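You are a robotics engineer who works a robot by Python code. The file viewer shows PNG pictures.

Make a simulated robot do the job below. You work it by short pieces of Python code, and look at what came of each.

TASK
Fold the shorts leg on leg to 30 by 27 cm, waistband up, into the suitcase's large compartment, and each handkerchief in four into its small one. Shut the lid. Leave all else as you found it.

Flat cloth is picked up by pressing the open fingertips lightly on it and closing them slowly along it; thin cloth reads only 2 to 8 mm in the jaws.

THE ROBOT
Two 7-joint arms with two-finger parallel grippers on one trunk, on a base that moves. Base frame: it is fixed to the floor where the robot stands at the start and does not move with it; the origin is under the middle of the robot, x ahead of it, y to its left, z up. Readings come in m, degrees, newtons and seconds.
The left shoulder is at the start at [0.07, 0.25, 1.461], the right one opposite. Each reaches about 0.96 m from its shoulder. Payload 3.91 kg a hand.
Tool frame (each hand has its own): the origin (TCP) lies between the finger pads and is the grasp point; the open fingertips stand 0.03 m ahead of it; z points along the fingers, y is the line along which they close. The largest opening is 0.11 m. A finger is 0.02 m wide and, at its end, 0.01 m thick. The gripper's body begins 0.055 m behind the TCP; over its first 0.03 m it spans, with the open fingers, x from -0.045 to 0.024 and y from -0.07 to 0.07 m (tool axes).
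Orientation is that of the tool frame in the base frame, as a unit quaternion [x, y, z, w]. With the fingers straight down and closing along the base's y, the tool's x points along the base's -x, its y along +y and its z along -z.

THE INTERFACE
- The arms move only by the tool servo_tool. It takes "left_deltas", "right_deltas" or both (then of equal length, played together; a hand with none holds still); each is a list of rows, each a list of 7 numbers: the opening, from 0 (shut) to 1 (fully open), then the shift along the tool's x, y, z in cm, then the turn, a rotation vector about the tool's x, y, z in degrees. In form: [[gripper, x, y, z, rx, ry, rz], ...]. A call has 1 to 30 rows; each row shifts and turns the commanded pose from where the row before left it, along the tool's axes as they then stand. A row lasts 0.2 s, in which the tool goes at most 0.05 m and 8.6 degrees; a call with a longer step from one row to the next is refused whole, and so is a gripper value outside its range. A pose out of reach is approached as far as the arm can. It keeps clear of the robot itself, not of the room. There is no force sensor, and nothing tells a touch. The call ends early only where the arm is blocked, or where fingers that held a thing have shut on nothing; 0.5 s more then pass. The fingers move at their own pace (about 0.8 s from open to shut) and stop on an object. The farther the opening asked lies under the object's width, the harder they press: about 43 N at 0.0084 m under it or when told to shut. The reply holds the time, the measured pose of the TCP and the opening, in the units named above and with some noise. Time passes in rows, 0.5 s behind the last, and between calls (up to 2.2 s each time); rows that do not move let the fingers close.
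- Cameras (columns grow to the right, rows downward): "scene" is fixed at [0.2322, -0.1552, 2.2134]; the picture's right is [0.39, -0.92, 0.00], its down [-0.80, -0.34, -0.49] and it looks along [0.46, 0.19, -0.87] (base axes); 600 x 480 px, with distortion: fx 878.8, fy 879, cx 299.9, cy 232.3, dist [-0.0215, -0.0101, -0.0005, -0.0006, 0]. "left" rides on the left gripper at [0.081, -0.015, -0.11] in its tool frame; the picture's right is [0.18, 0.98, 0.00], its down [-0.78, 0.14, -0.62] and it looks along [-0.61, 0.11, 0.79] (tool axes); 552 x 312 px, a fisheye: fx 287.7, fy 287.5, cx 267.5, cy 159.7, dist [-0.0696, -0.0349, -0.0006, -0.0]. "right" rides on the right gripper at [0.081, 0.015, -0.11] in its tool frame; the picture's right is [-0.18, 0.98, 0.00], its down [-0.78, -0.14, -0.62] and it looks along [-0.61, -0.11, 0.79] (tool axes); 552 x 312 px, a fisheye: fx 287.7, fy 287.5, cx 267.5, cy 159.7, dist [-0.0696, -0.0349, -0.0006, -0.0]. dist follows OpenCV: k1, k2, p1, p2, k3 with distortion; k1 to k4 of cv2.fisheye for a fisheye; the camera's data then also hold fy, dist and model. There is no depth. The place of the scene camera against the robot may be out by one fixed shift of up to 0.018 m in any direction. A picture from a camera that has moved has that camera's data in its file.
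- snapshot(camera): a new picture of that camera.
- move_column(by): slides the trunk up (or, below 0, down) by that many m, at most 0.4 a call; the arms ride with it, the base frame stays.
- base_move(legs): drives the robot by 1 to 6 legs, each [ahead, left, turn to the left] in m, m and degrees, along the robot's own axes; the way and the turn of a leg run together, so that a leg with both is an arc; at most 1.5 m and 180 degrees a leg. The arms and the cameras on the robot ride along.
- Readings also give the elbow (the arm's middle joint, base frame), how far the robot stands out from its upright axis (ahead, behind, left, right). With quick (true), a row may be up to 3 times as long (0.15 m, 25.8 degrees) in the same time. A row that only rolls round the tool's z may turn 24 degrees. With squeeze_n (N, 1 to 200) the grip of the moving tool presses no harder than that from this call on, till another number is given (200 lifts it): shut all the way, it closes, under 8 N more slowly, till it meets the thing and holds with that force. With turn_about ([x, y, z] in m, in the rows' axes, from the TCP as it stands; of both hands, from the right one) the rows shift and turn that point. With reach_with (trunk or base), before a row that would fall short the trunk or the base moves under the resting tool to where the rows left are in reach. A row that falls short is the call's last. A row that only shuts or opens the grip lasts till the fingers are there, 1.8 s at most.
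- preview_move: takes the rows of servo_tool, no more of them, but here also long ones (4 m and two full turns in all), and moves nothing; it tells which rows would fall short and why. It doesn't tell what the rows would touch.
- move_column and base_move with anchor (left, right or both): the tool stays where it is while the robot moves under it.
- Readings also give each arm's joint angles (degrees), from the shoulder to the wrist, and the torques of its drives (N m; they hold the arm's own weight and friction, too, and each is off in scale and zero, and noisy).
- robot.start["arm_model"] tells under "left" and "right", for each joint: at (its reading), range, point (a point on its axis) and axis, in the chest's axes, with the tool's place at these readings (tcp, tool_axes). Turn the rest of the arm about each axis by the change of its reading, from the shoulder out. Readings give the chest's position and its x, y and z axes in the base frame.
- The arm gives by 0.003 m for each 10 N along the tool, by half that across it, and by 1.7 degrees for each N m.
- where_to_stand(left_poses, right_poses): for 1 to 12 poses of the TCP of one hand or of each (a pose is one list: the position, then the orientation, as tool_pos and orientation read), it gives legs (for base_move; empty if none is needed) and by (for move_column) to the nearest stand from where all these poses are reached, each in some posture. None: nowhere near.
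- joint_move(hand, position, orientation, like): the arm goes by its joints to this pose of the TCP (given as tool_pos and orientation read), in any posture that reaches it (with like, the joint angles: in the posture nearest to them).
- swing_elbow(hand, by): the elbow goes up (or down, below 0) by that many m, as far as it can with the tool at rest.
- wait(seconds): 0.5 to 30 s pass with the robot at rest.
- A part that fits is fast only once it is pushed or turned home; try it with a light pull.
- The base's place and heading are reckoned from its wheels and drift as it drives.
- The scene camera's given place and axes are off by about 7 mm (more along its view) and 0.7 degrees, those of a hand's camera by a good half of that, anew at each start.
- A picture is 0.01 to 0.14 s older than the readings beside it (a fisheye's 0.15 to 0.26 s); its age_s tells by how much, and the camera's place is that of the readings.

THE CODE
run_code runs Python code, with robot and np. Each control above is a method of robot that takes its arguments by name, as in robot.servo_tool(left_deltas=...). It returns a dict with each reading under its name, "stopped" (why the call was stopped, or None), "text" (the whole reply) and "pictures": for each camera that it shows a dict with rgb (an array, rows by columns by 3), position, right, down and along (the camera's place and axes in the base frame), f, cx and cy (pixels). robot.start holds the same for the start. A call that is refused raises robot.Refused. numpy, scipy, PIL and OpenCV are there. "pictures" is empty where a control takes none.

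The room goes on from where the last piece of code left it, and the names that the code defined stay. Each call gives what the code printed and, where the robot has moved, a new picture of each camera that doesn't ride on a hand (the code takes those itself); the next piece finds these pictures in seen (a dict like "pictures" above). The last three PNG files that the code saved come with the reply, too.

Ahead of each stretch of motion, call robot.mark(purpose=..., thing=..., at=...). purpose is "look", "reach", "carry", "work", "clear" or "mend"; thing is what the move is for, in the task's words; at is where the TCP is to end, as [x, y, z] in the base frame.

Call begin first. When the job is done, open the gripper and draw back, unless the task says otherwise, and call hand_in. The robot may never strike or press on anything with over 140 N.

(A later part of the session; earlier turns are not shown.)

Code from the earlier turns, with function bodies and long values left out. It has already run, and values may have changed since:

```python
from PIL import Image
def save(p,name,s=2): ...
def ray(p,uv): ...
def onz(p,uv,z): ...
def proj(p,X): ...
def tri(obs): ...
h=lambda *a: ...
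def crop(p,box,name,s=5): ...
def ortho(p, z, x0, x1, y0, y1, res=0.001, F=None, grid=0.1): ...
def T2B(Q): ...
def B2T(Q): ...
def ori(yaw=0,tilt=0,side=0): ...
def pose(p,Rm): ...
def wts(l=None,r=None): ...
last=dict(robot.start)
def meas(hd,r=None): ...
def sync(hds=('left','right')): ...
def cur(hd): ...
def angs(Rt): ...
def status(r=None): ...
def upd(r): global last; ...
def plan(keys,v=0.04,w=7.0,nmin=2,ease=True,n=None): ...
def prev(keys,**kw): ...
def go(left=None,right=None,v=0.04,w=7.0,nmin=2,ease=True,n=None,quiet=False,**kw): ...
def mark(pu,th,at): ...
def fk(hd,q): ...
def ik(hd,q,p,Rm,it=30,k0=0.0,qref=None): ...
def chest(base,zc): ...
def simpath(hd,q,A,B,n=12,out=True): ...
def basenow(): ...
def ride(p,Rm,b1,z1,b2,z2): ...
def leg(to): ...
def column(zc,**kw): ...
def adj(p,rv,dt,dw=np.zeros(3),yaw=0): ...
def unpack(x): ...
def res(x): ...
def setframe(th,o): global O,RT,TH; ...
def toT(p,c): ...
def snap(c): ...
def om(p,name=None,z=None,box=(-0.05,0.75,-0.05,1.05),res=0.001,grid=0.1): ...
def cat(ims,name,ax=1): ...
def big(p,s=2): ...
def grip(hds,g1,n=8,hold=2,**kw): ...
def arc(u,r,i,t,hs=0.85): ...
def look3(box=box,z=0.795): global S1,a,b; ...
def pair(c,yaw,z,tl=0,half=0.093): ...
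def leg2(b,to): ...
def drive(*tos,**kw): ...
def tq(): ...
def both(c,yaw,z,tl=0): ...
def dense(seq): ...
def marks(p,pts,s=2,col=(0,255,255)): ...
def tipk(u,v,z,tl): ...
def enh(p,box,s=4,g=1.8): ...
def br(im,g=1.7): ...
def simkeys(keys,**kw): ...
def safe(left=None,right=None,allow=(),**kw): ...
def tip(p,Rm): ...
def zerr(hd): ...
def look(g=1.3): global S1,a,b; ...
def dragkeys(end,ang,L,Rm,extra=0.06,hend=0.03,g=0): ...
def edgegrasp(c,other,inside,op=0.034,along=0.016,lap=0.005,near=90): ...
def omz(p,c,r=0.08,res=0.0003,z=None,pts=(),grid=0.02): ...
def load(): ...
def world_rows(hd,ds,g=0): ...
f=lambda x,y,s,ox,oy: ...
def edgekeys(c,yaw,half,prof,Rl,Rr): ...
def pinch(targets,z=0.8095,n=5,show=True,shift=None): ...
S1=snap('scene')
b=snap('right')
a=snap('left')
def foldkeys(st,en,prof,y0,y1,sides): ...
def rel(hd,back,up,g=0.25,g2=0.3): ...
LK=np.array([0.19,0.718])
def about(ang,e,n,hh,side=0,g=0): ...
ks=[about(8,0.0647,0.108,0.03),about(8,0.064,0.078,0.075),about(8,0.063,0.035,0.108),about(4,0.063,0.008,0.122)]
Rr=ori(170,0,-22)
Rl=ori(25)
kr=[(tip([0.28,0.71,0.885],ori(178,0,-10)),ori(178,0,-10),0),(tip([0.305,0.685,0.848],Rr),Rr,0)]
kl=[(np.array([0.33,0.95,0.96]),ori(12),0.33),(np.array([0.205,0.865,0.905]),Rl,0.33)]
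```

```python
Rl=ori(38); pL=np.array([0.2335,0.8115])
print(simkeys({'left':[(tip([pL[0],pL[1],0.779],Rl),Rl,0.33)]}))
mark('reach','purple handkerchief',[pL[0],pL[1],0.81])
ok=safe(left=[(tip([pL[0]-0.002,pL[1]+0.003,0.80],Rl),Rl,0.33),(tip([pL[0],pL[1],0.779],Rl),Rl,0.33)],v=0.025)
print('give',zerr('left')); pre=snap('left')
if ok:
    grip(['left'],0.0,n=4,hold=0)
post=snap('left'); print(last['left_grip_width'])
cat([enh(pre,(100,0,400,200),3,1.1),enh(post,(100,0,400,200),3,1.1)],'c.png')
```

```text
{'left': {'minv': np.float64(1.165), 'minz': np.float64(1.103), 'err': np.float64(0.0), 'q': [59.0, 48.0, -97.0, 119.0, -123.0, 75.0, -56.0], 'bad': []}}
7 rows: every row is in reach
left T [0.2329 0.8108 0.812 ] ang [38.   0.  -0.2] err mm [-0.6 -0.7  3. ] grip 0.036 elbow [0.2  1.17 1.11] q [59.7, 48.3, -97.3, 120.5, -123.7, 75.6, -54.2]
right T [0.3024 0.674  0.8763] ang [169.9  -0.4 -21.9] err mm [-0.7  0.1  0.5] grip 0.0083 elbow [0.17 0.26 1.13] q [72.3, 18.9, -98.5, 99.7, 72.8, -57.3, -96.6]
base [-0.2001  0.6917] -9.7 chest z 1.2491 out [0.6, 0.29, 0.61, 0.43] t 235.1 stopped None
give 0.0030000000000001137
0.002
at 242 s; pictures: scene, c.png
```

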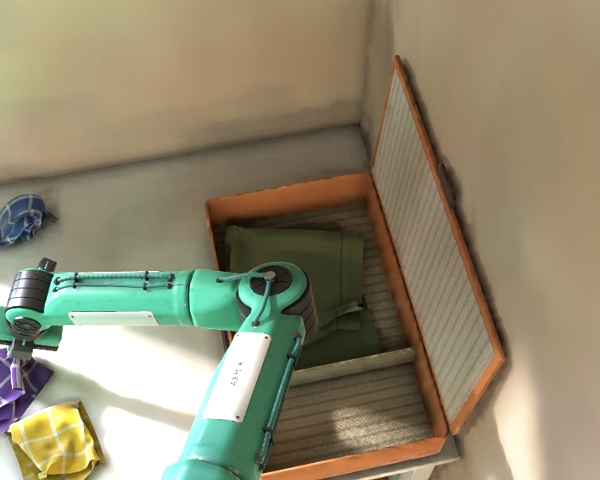

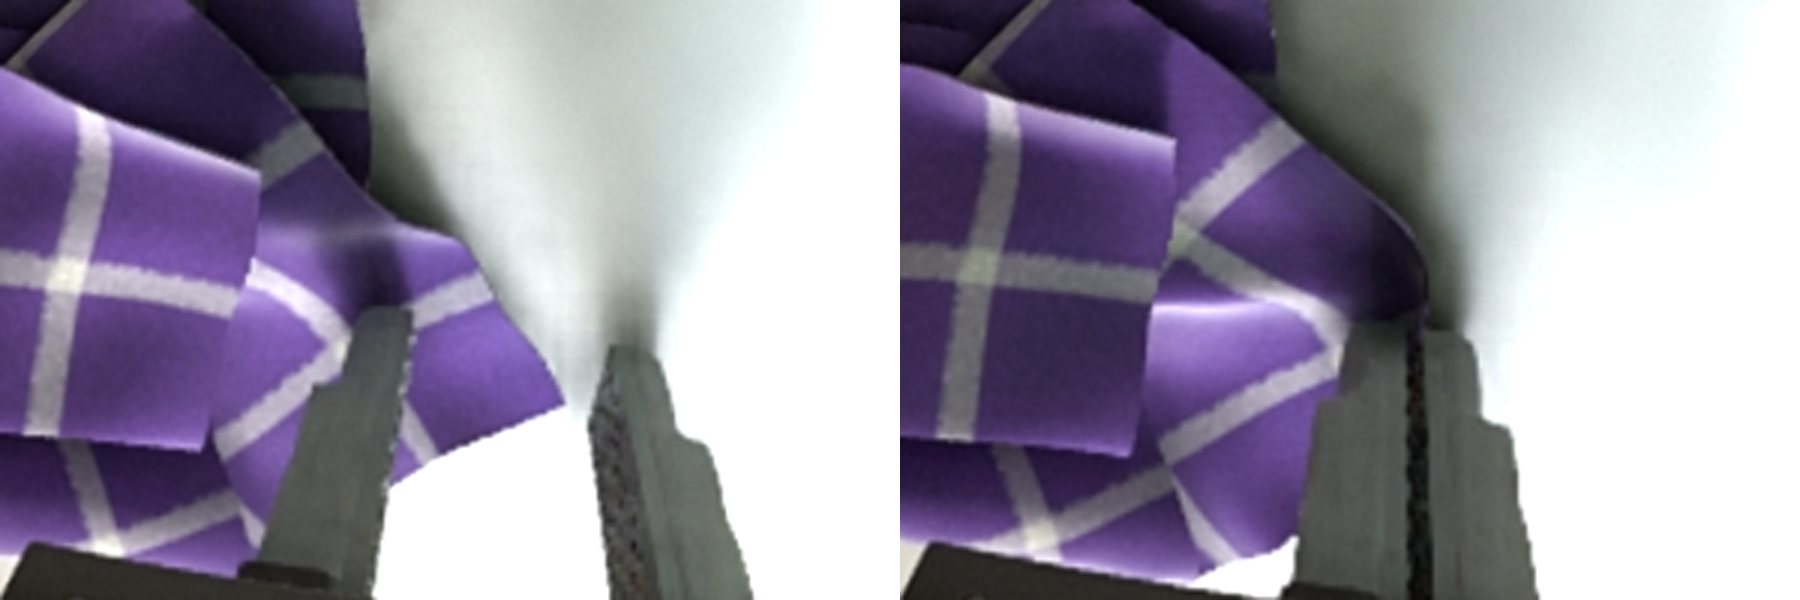

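```python
mark('mend','purple handkerchief',[0.31,0.905,0.83])
kl=[(tip([0.255,0.85,0.80],ori(32)),ori(32),0),(tip([0.305,0.905,0.80],ori(20)),ori(20),0)]
kr=[(tip([0.29,0.70,0.858],ori(174,0,-22)),ori(174,0,-22),0),(tip([0.25,0.735,0.848],ori(185,0,-22)),ori(185,0,-22),0)]
ok=safe(left=kl,right=kr,v=0.025)
look(1.1)
cat([om(b,None,box=(0.1,0.42,0.62,0.95),res=0.0004,grid=0.02,z=0.783),enh(S1,(0,320,130,480),5,1.0)],'b.png')
```

```text
7 rows: every row is in reach
left T [0.3047 0.9044 0.8305] ang [20.   0.1 -0.2] err mm [-0.3 -0.6  0.5] grip 0.0018 elbow [0.16 1.22 1.16] q [65.3, 59.7, -97.0, 114.6, -114.6, 70.1, -90.0]
right T [0.251  0.7238 0.8758] ang [-175.2    0.1  -22. ] err mm [ 0.  -0.1 -0. ] grip 0.0083 elbow [0.18 0.3  1.13] q [72.4, 13.5, -100.4, 101.6, 75.6, -58.4, -105.2]
base [-0.2     0.6917] -9.7 chest z 1.2488 out [0.56, 0.29, 0.66, 0.39] t 243.4 stopped None
at 243 s; pictures: scene, a.png, b.png
```

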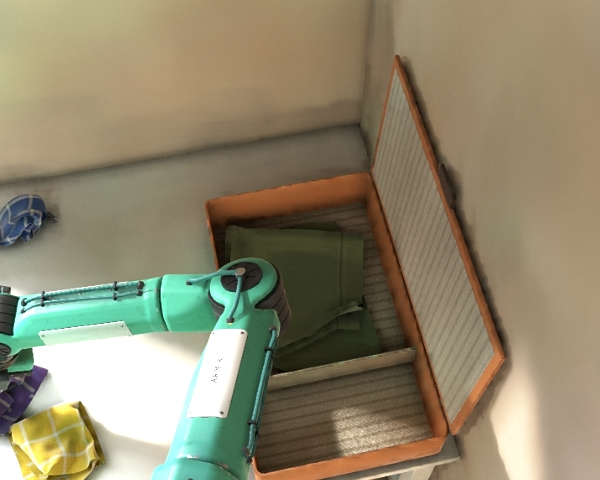

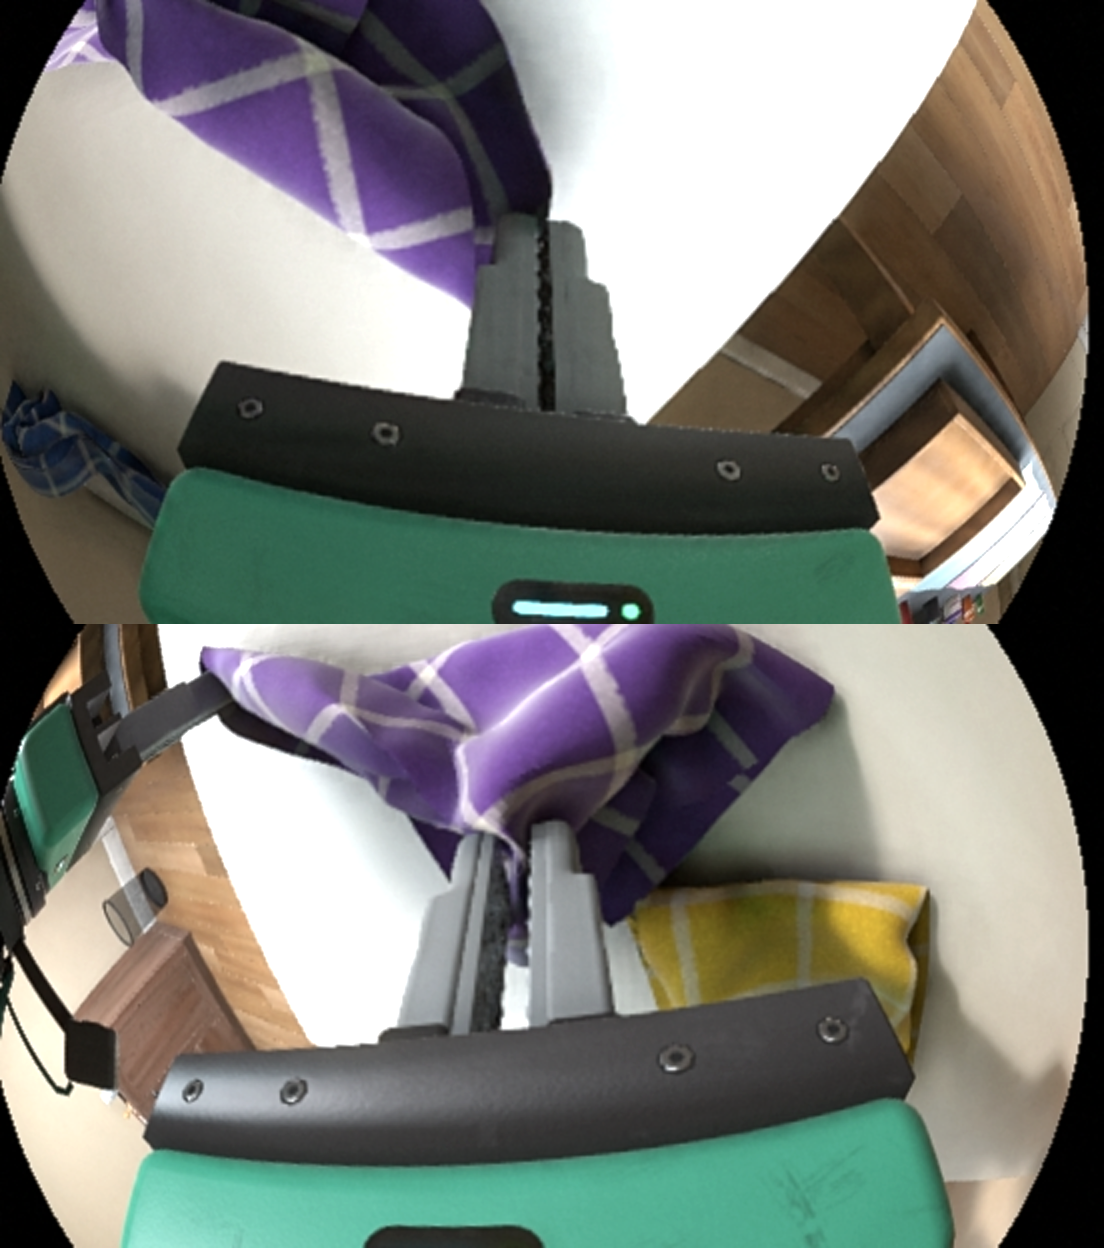

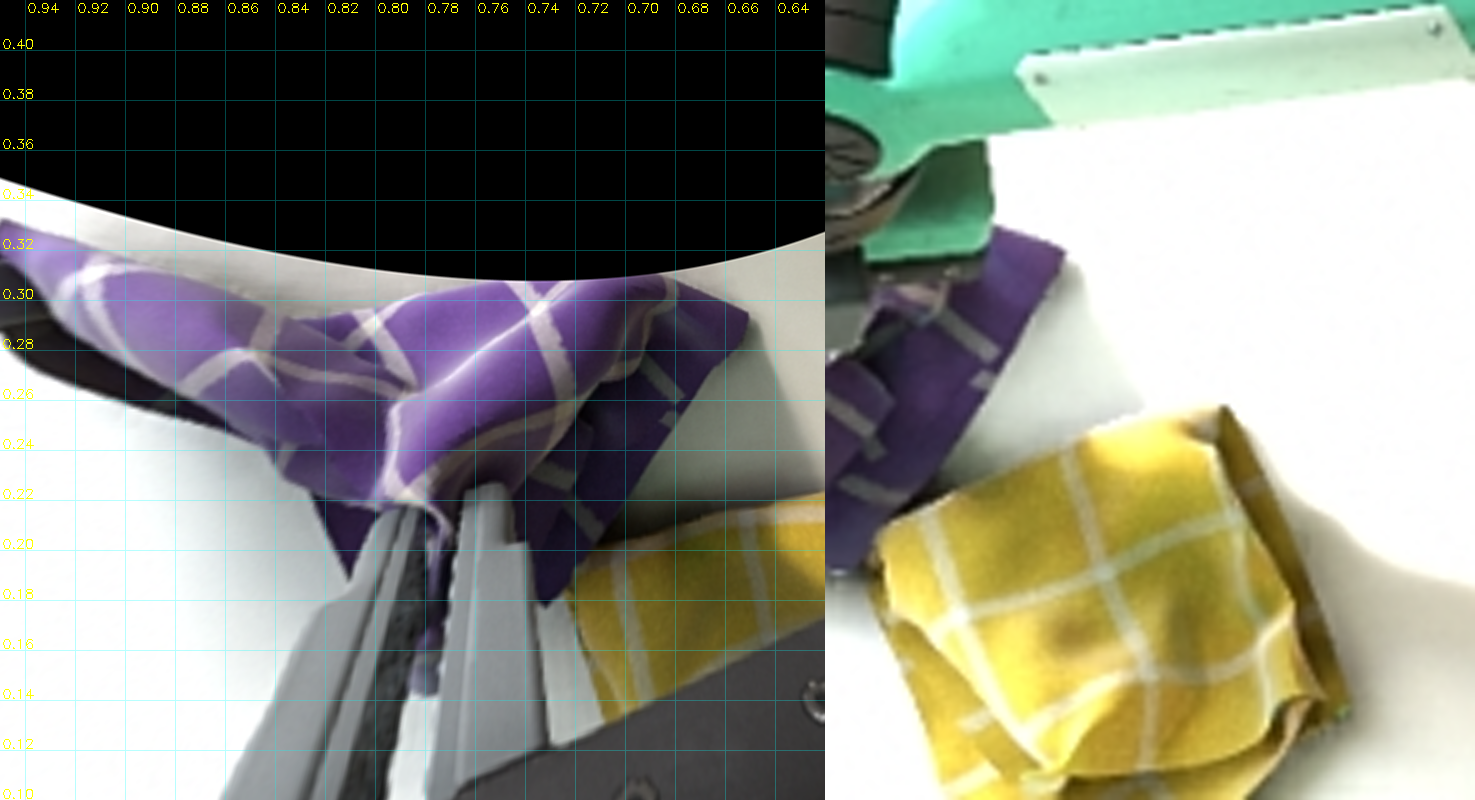

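```python
cat([enh(b,(80,0,430,180),4,1.6),enh(a,(0,0,350,180),4,1.8)],'b.png',0)
```

```text
at 243 s; pictures: b.png
```

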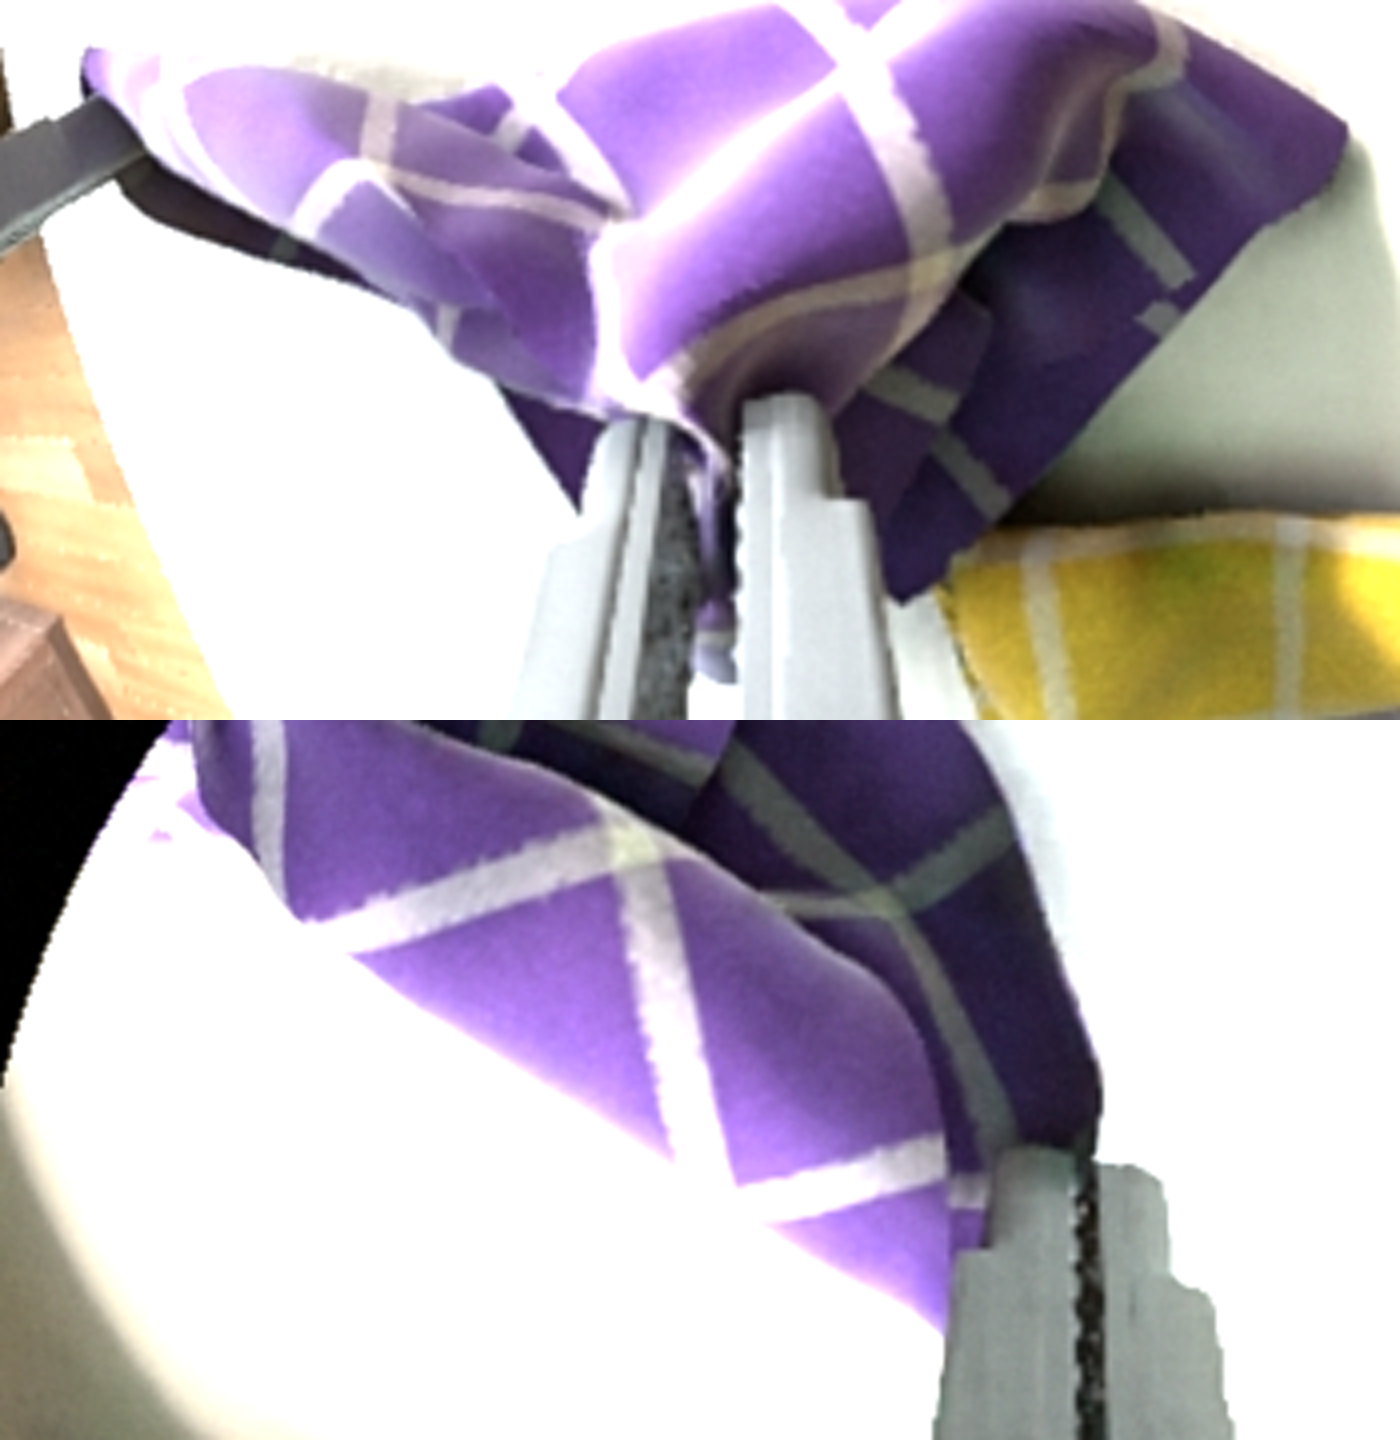

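```python
mark('mend','purple handkerchief',[0.27,0.80,1.02])
pr=cur('right')[0]
kr=[(pr+[0.003,-0.003,0.004],ori(185,0,-22),0.25),(pr+[0.02,-0.035,0.045],ori(170,0,-15),0.33),(np.array([0.30,0.62,0.93]),ori(135,5,-5),0.33),(np.array([0.30,0.58,0.90]),ori(105,15,0),0.33)]
kl=[(cur('left')[0],ori(20),0),(tip([0.305,0.90,0.83],ori(20)),ori(20),0),(tip([0.29,0.85,0.93],ori(15)),ori(15),0),(tip([0.265,0.785,0.99],ori(5)),ori(5),0)]
ok=safe(left=kl,right=kr,v=0.035,w=8)
look(1.2)
cat([enh(S1,(0,290,130,480),5,1.0)],'b.png')
```

```text
13 rows: every row is in reach
left T [0.2646 0.7842 1.0206] ang [ 5.1 -0.1 -0.1] err mm [-0.4 -0.8  0.6] grip 0.0018 elbow [0.24 1.15 1.21] q [82.4, 47.5, -88.0, 127.4, -96.4, 90.1, -85.2]
right T [0.3001 0.5808 0.9007] ang [105.  15.  -0.] err mm [0.1 0.8 0.7] grip 0.0348 elbow [0.14 0.21 1.15] q [73.8, 27.6, -94.4, 101.4, 83.2, -69.9, -41.8]
base [-0.2     0.6917] -9.7 chest z 1.2501 out [0.58, 0.29, 0.6, 0.48] t 247.0 stopped None
at 247 s; pictures: scene, a.png, b.png
```

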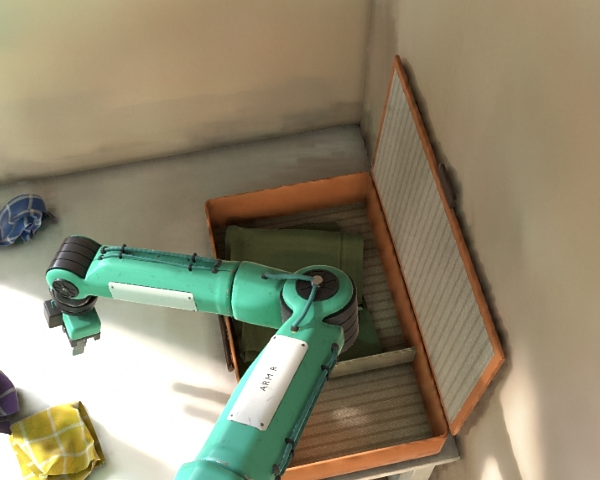

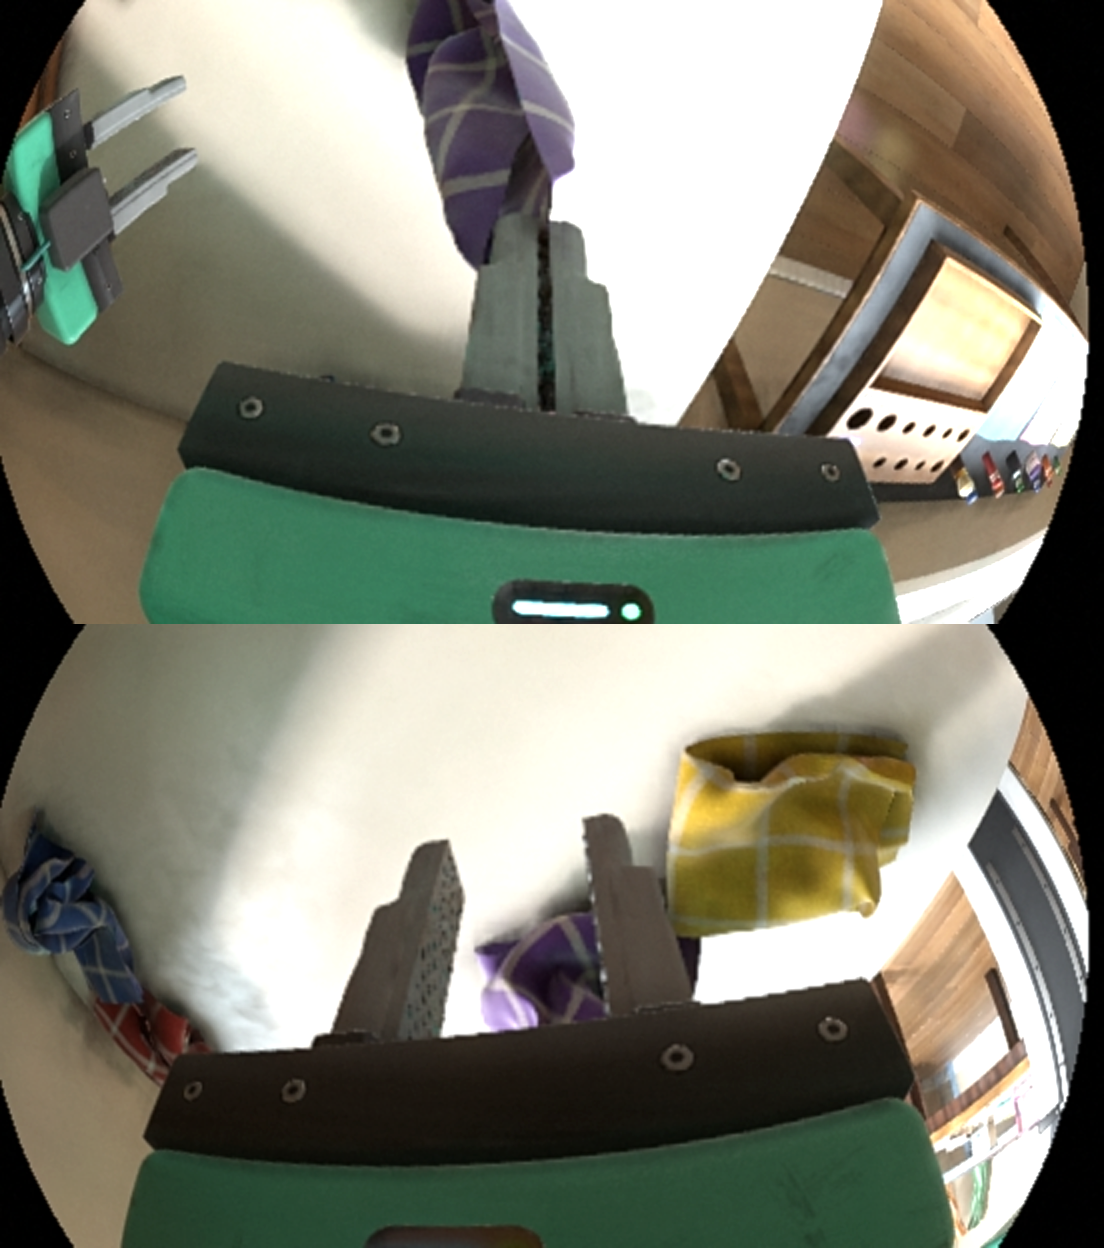

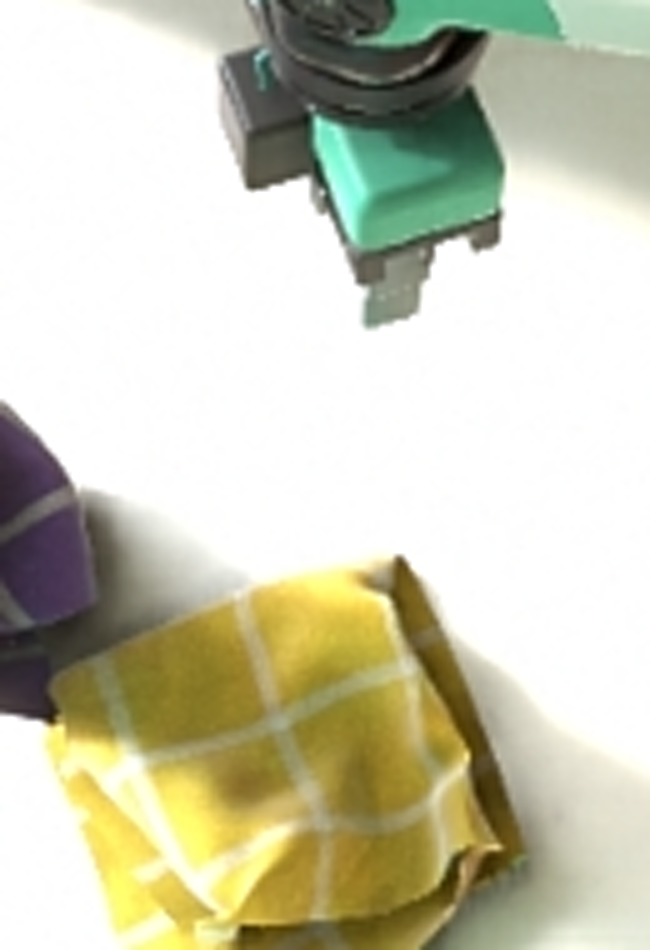

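```python
mark('look','purple handkerchief',[0.33,0.64,0.89])
ok=safe(right=[(np.array([0.335,0.64,0.89]),ori(115,38,0),0.75)],v=0.035,w=8)
look(1.2)
cat([enh(b,(150,20,420,220),5,1.5)],'b.png')
```

```text
5 rows: every row is in reach
left T [0.2647 0.7845 1.0205] ang [ 5.1 -0.1 -0.1] err mm [-0.3 -0.5  0.5] grip 0.0018 elbow [0.24 1.15 1.21] q [82.4, 47.5, -88.1, 127.5, -96.4, 90.1, -85.1]
right T [0.335  0.6415 0.8905] ang [115.1  38.    0.1] err mm [-0.   1.5  0.5] grip 0.0828 elbow [0.15 0.25 1.09] q [65.5, 20.8, -85.5, 83.7, 103.4, -67.4, -71.1]
base [-0.2     0.6917] -9.7 chest z 1.2503 out [0.67, 0.29, 0.6, 0.45] t 248.4 stopped None
at 248 s; pictures: scene, a.png, b.png
```

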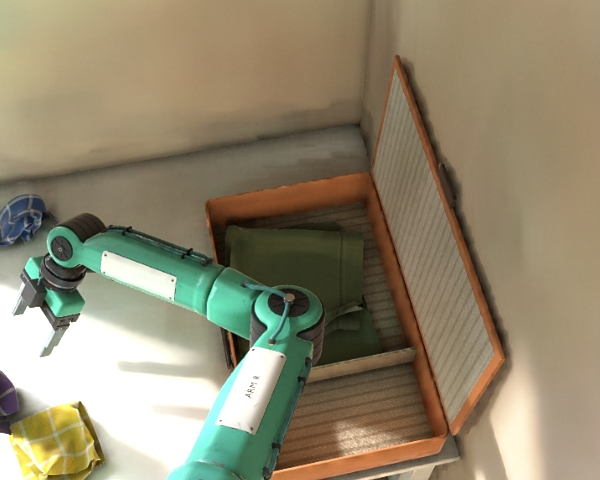

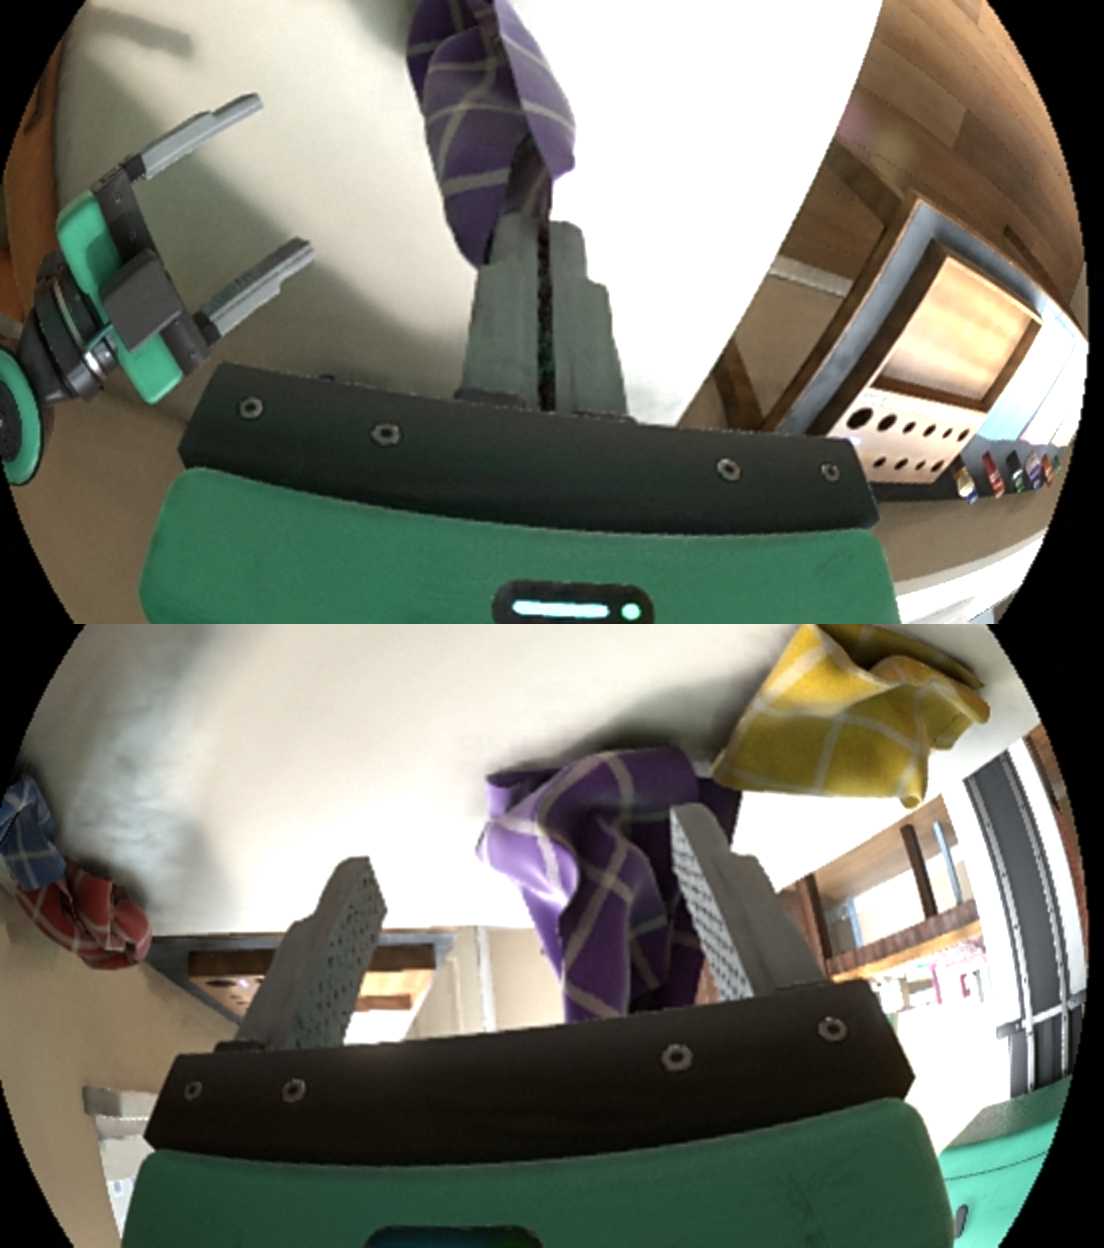

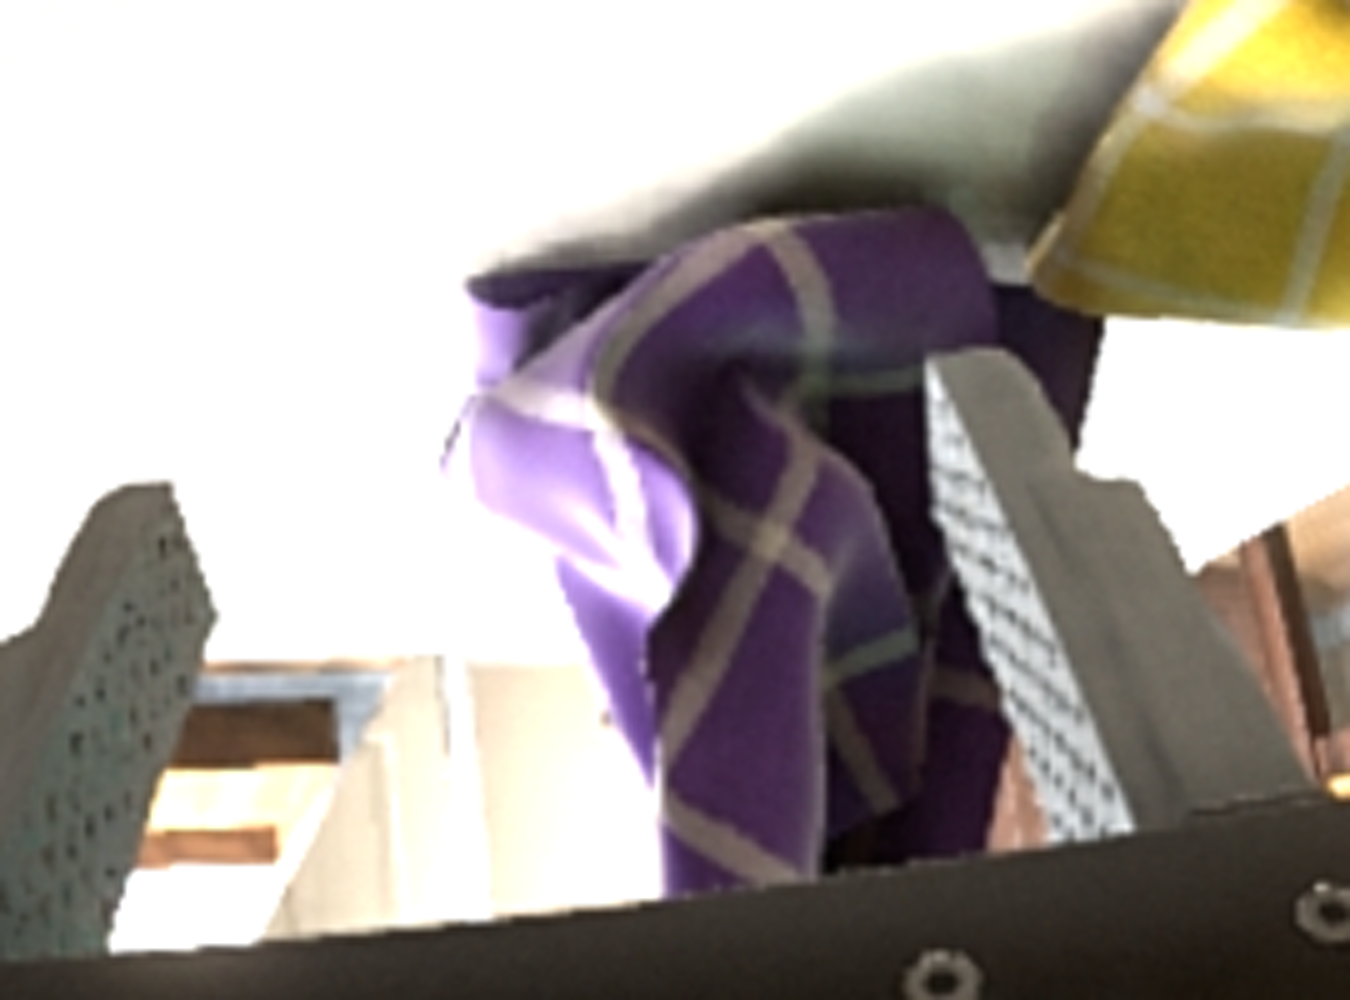

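```python
cat([enh(a,(170,0,320,150),7,1.6),enh(b,(240,50,390,200),7,2.4)],'b.png')
```

```text
at 248 s; pictures: none, as the robot has not moved
```

```python
import os
print(os.getcwd(), os.path.getmtime('b.png'), Image.open('b.png').size)
cat([enh(a,(170,0,320,150),6,1.6),enh(b,(240,50,390,200),6,2.4)],'d.png')
```

```text
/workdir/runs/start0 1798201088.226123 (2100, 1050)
at 248 s; pictures: d.png
```

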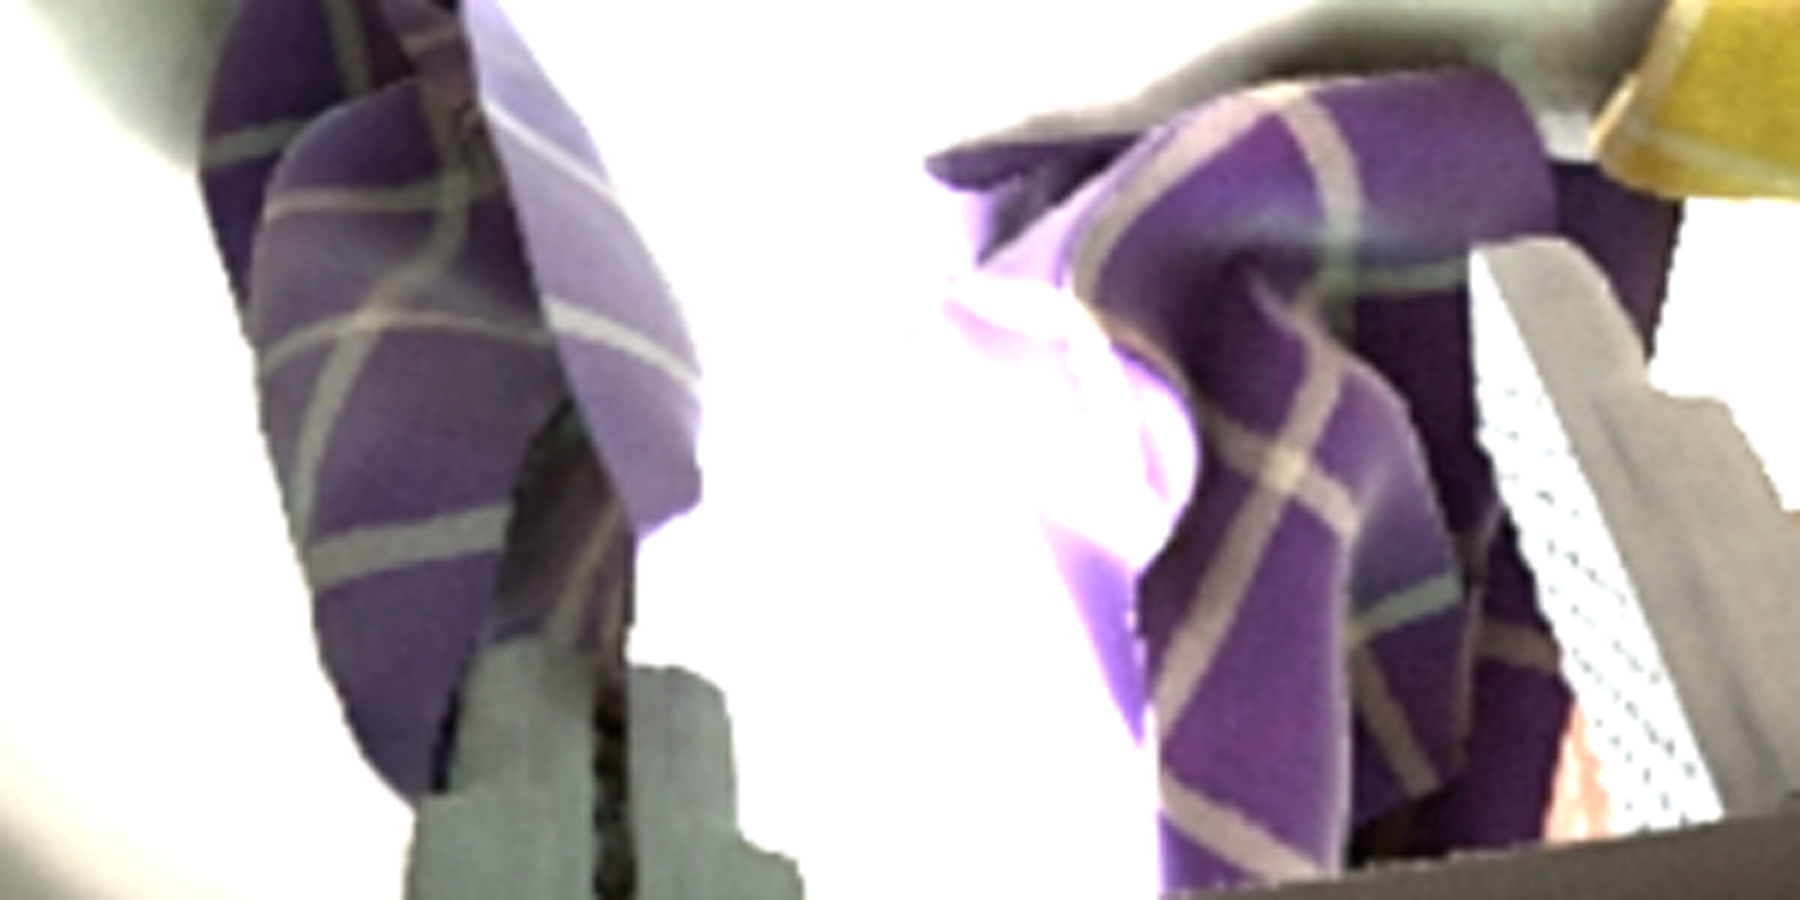

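```python
b_prev=b
mark('reach','purple handkerchief',[0.29,0.68,0.93])
ok=safe(right=[(np.array([0.27,0.655,0.925]),ori(95,64,0),0.75)],v=0.035,w=8)
look(1.2)
cat([enh(b,(150,0,420,220),5,1.6)],'b.png')
```

```text
6 rows: every row is in reach
left T [0.2646 0.7842 1.0206] ang [ 5.1 -0.1 -0.1] err mm [-0.4 -0.8  0.6] grip 0.0018 elbow [0.24 1.15 1.21] q [82.5, 47.5, -88.0, 127.4, -96.2, 90.1, -85.2]
right T [0.2704 0.6558 0.9259] ang [95.  63.7  0. ] err mm [0.4 0.8 0.9] grip 0.0828 elbow [0.06 0.19 1.04] q [51.2, 32.7, -76.4, 102.0, 110.2, -44.6, -63.6]
base [-0.2     0.6917] -9.7 chest z 1.249 out [0.57, 0.29, 0.6, 0.52] t 250.0 stopped None
at 250 s; pictures: scene, a.png, b.png
```

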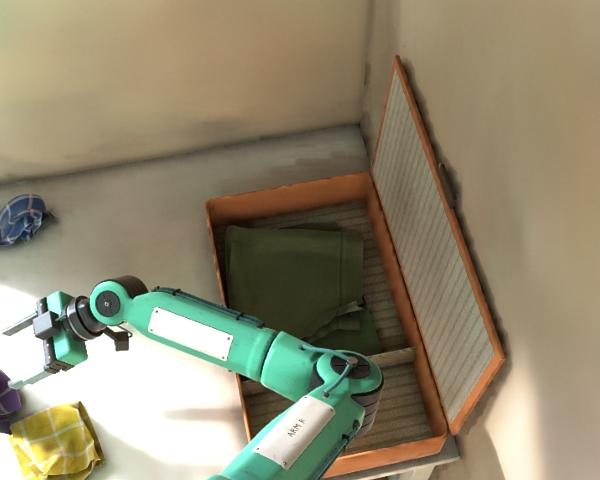

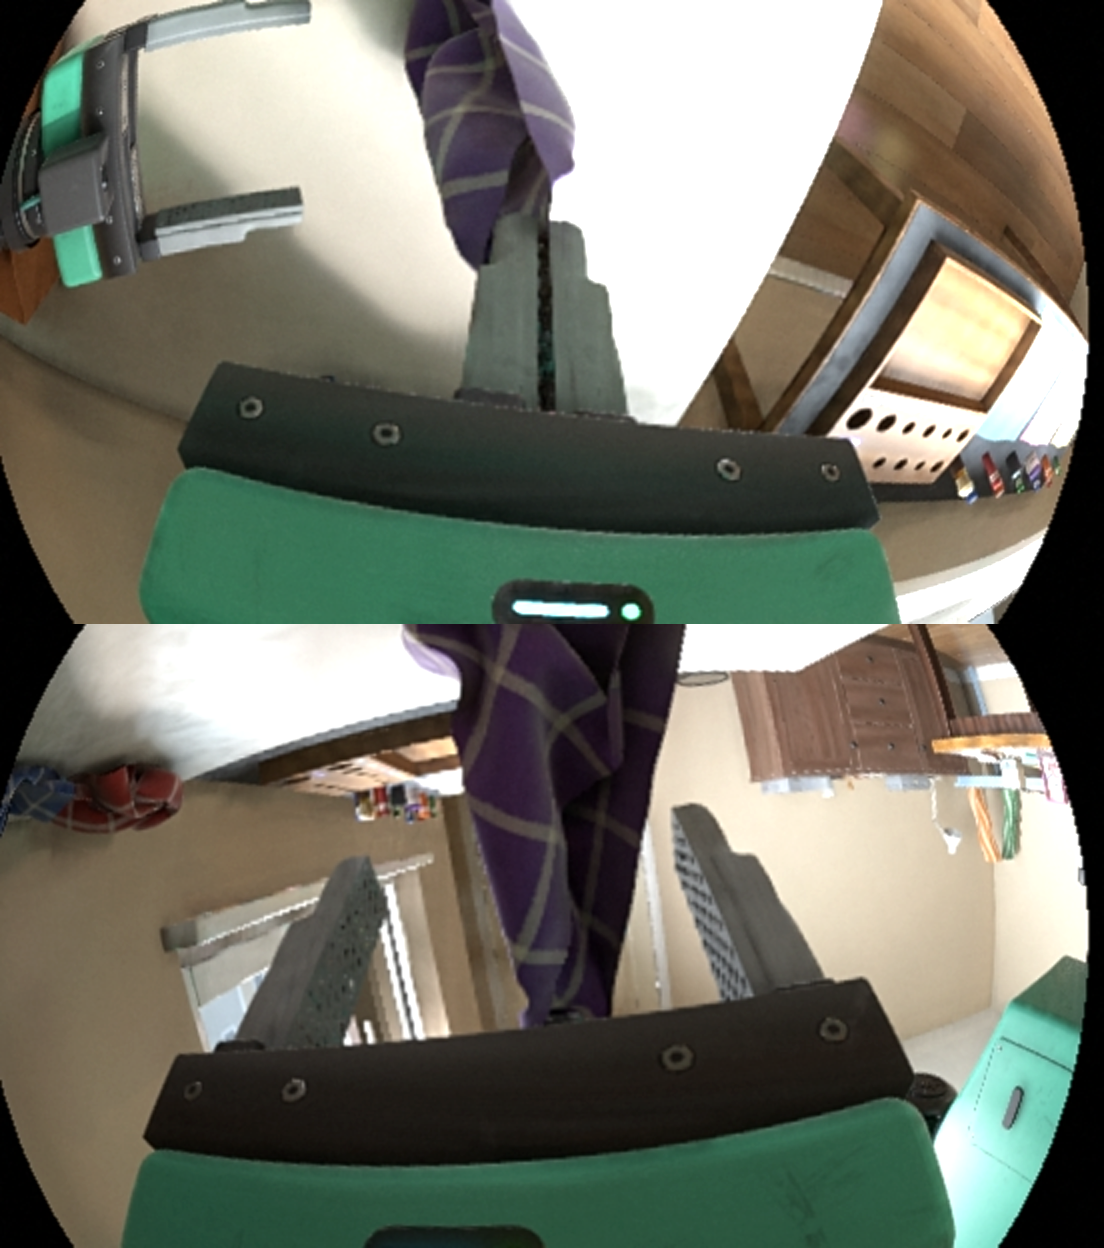

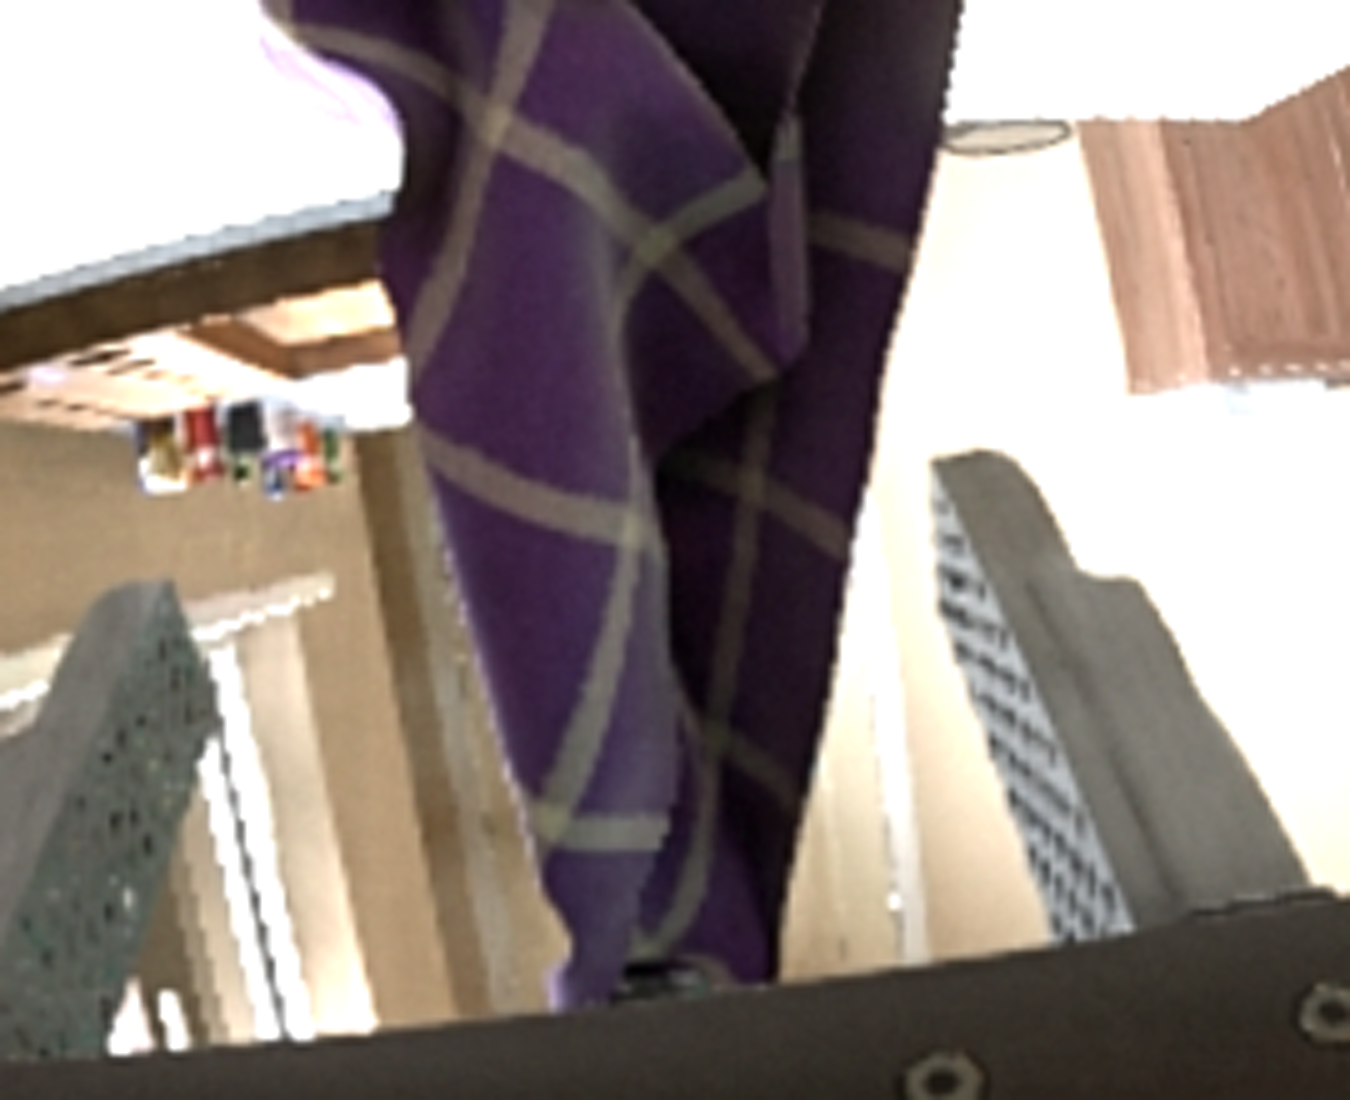

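```python
mark('mend','purple handkerchief',[0.25,0.765,1.035])
kl=[(tip([0.25,0.77,1.005],ori(100)),ori(100),0)]
ok=safe(left=kl,v=0.035,w=8.4)
look(1.2)
cat([enh(b,(150,0,420,220),4,1.6)],'b.png')
```

```text
14 rows: every row is in reach
left T [0.2498 0.7688 1.0342] ang [100.1  -0.    0.1] err mm [-0.2 -1.2 -0.8] grip 0.0018 elbow [0.25 1.14 1.21] q [81.2, 44.9, -84.4, 128.9, -95.4, 93.2, 13.5]
right T [0.2704 0.6556 0.9256] ang [95.2 63.7  0. ] err mm [0.4 0.6 0.6] grip 0.0828 elbow [0.06 0.19 1.04] q [51.1, 32.7, -76.4, 101.8, 110.3, -44.8, -63.8]
base [-0.2     0.6917] -9.7 chest z 1.2494 out [0.57, 0.29, 0.59, 0.52] t 253.2 stopped None
at 253 s; pictures: scene, a.png, b.png
```

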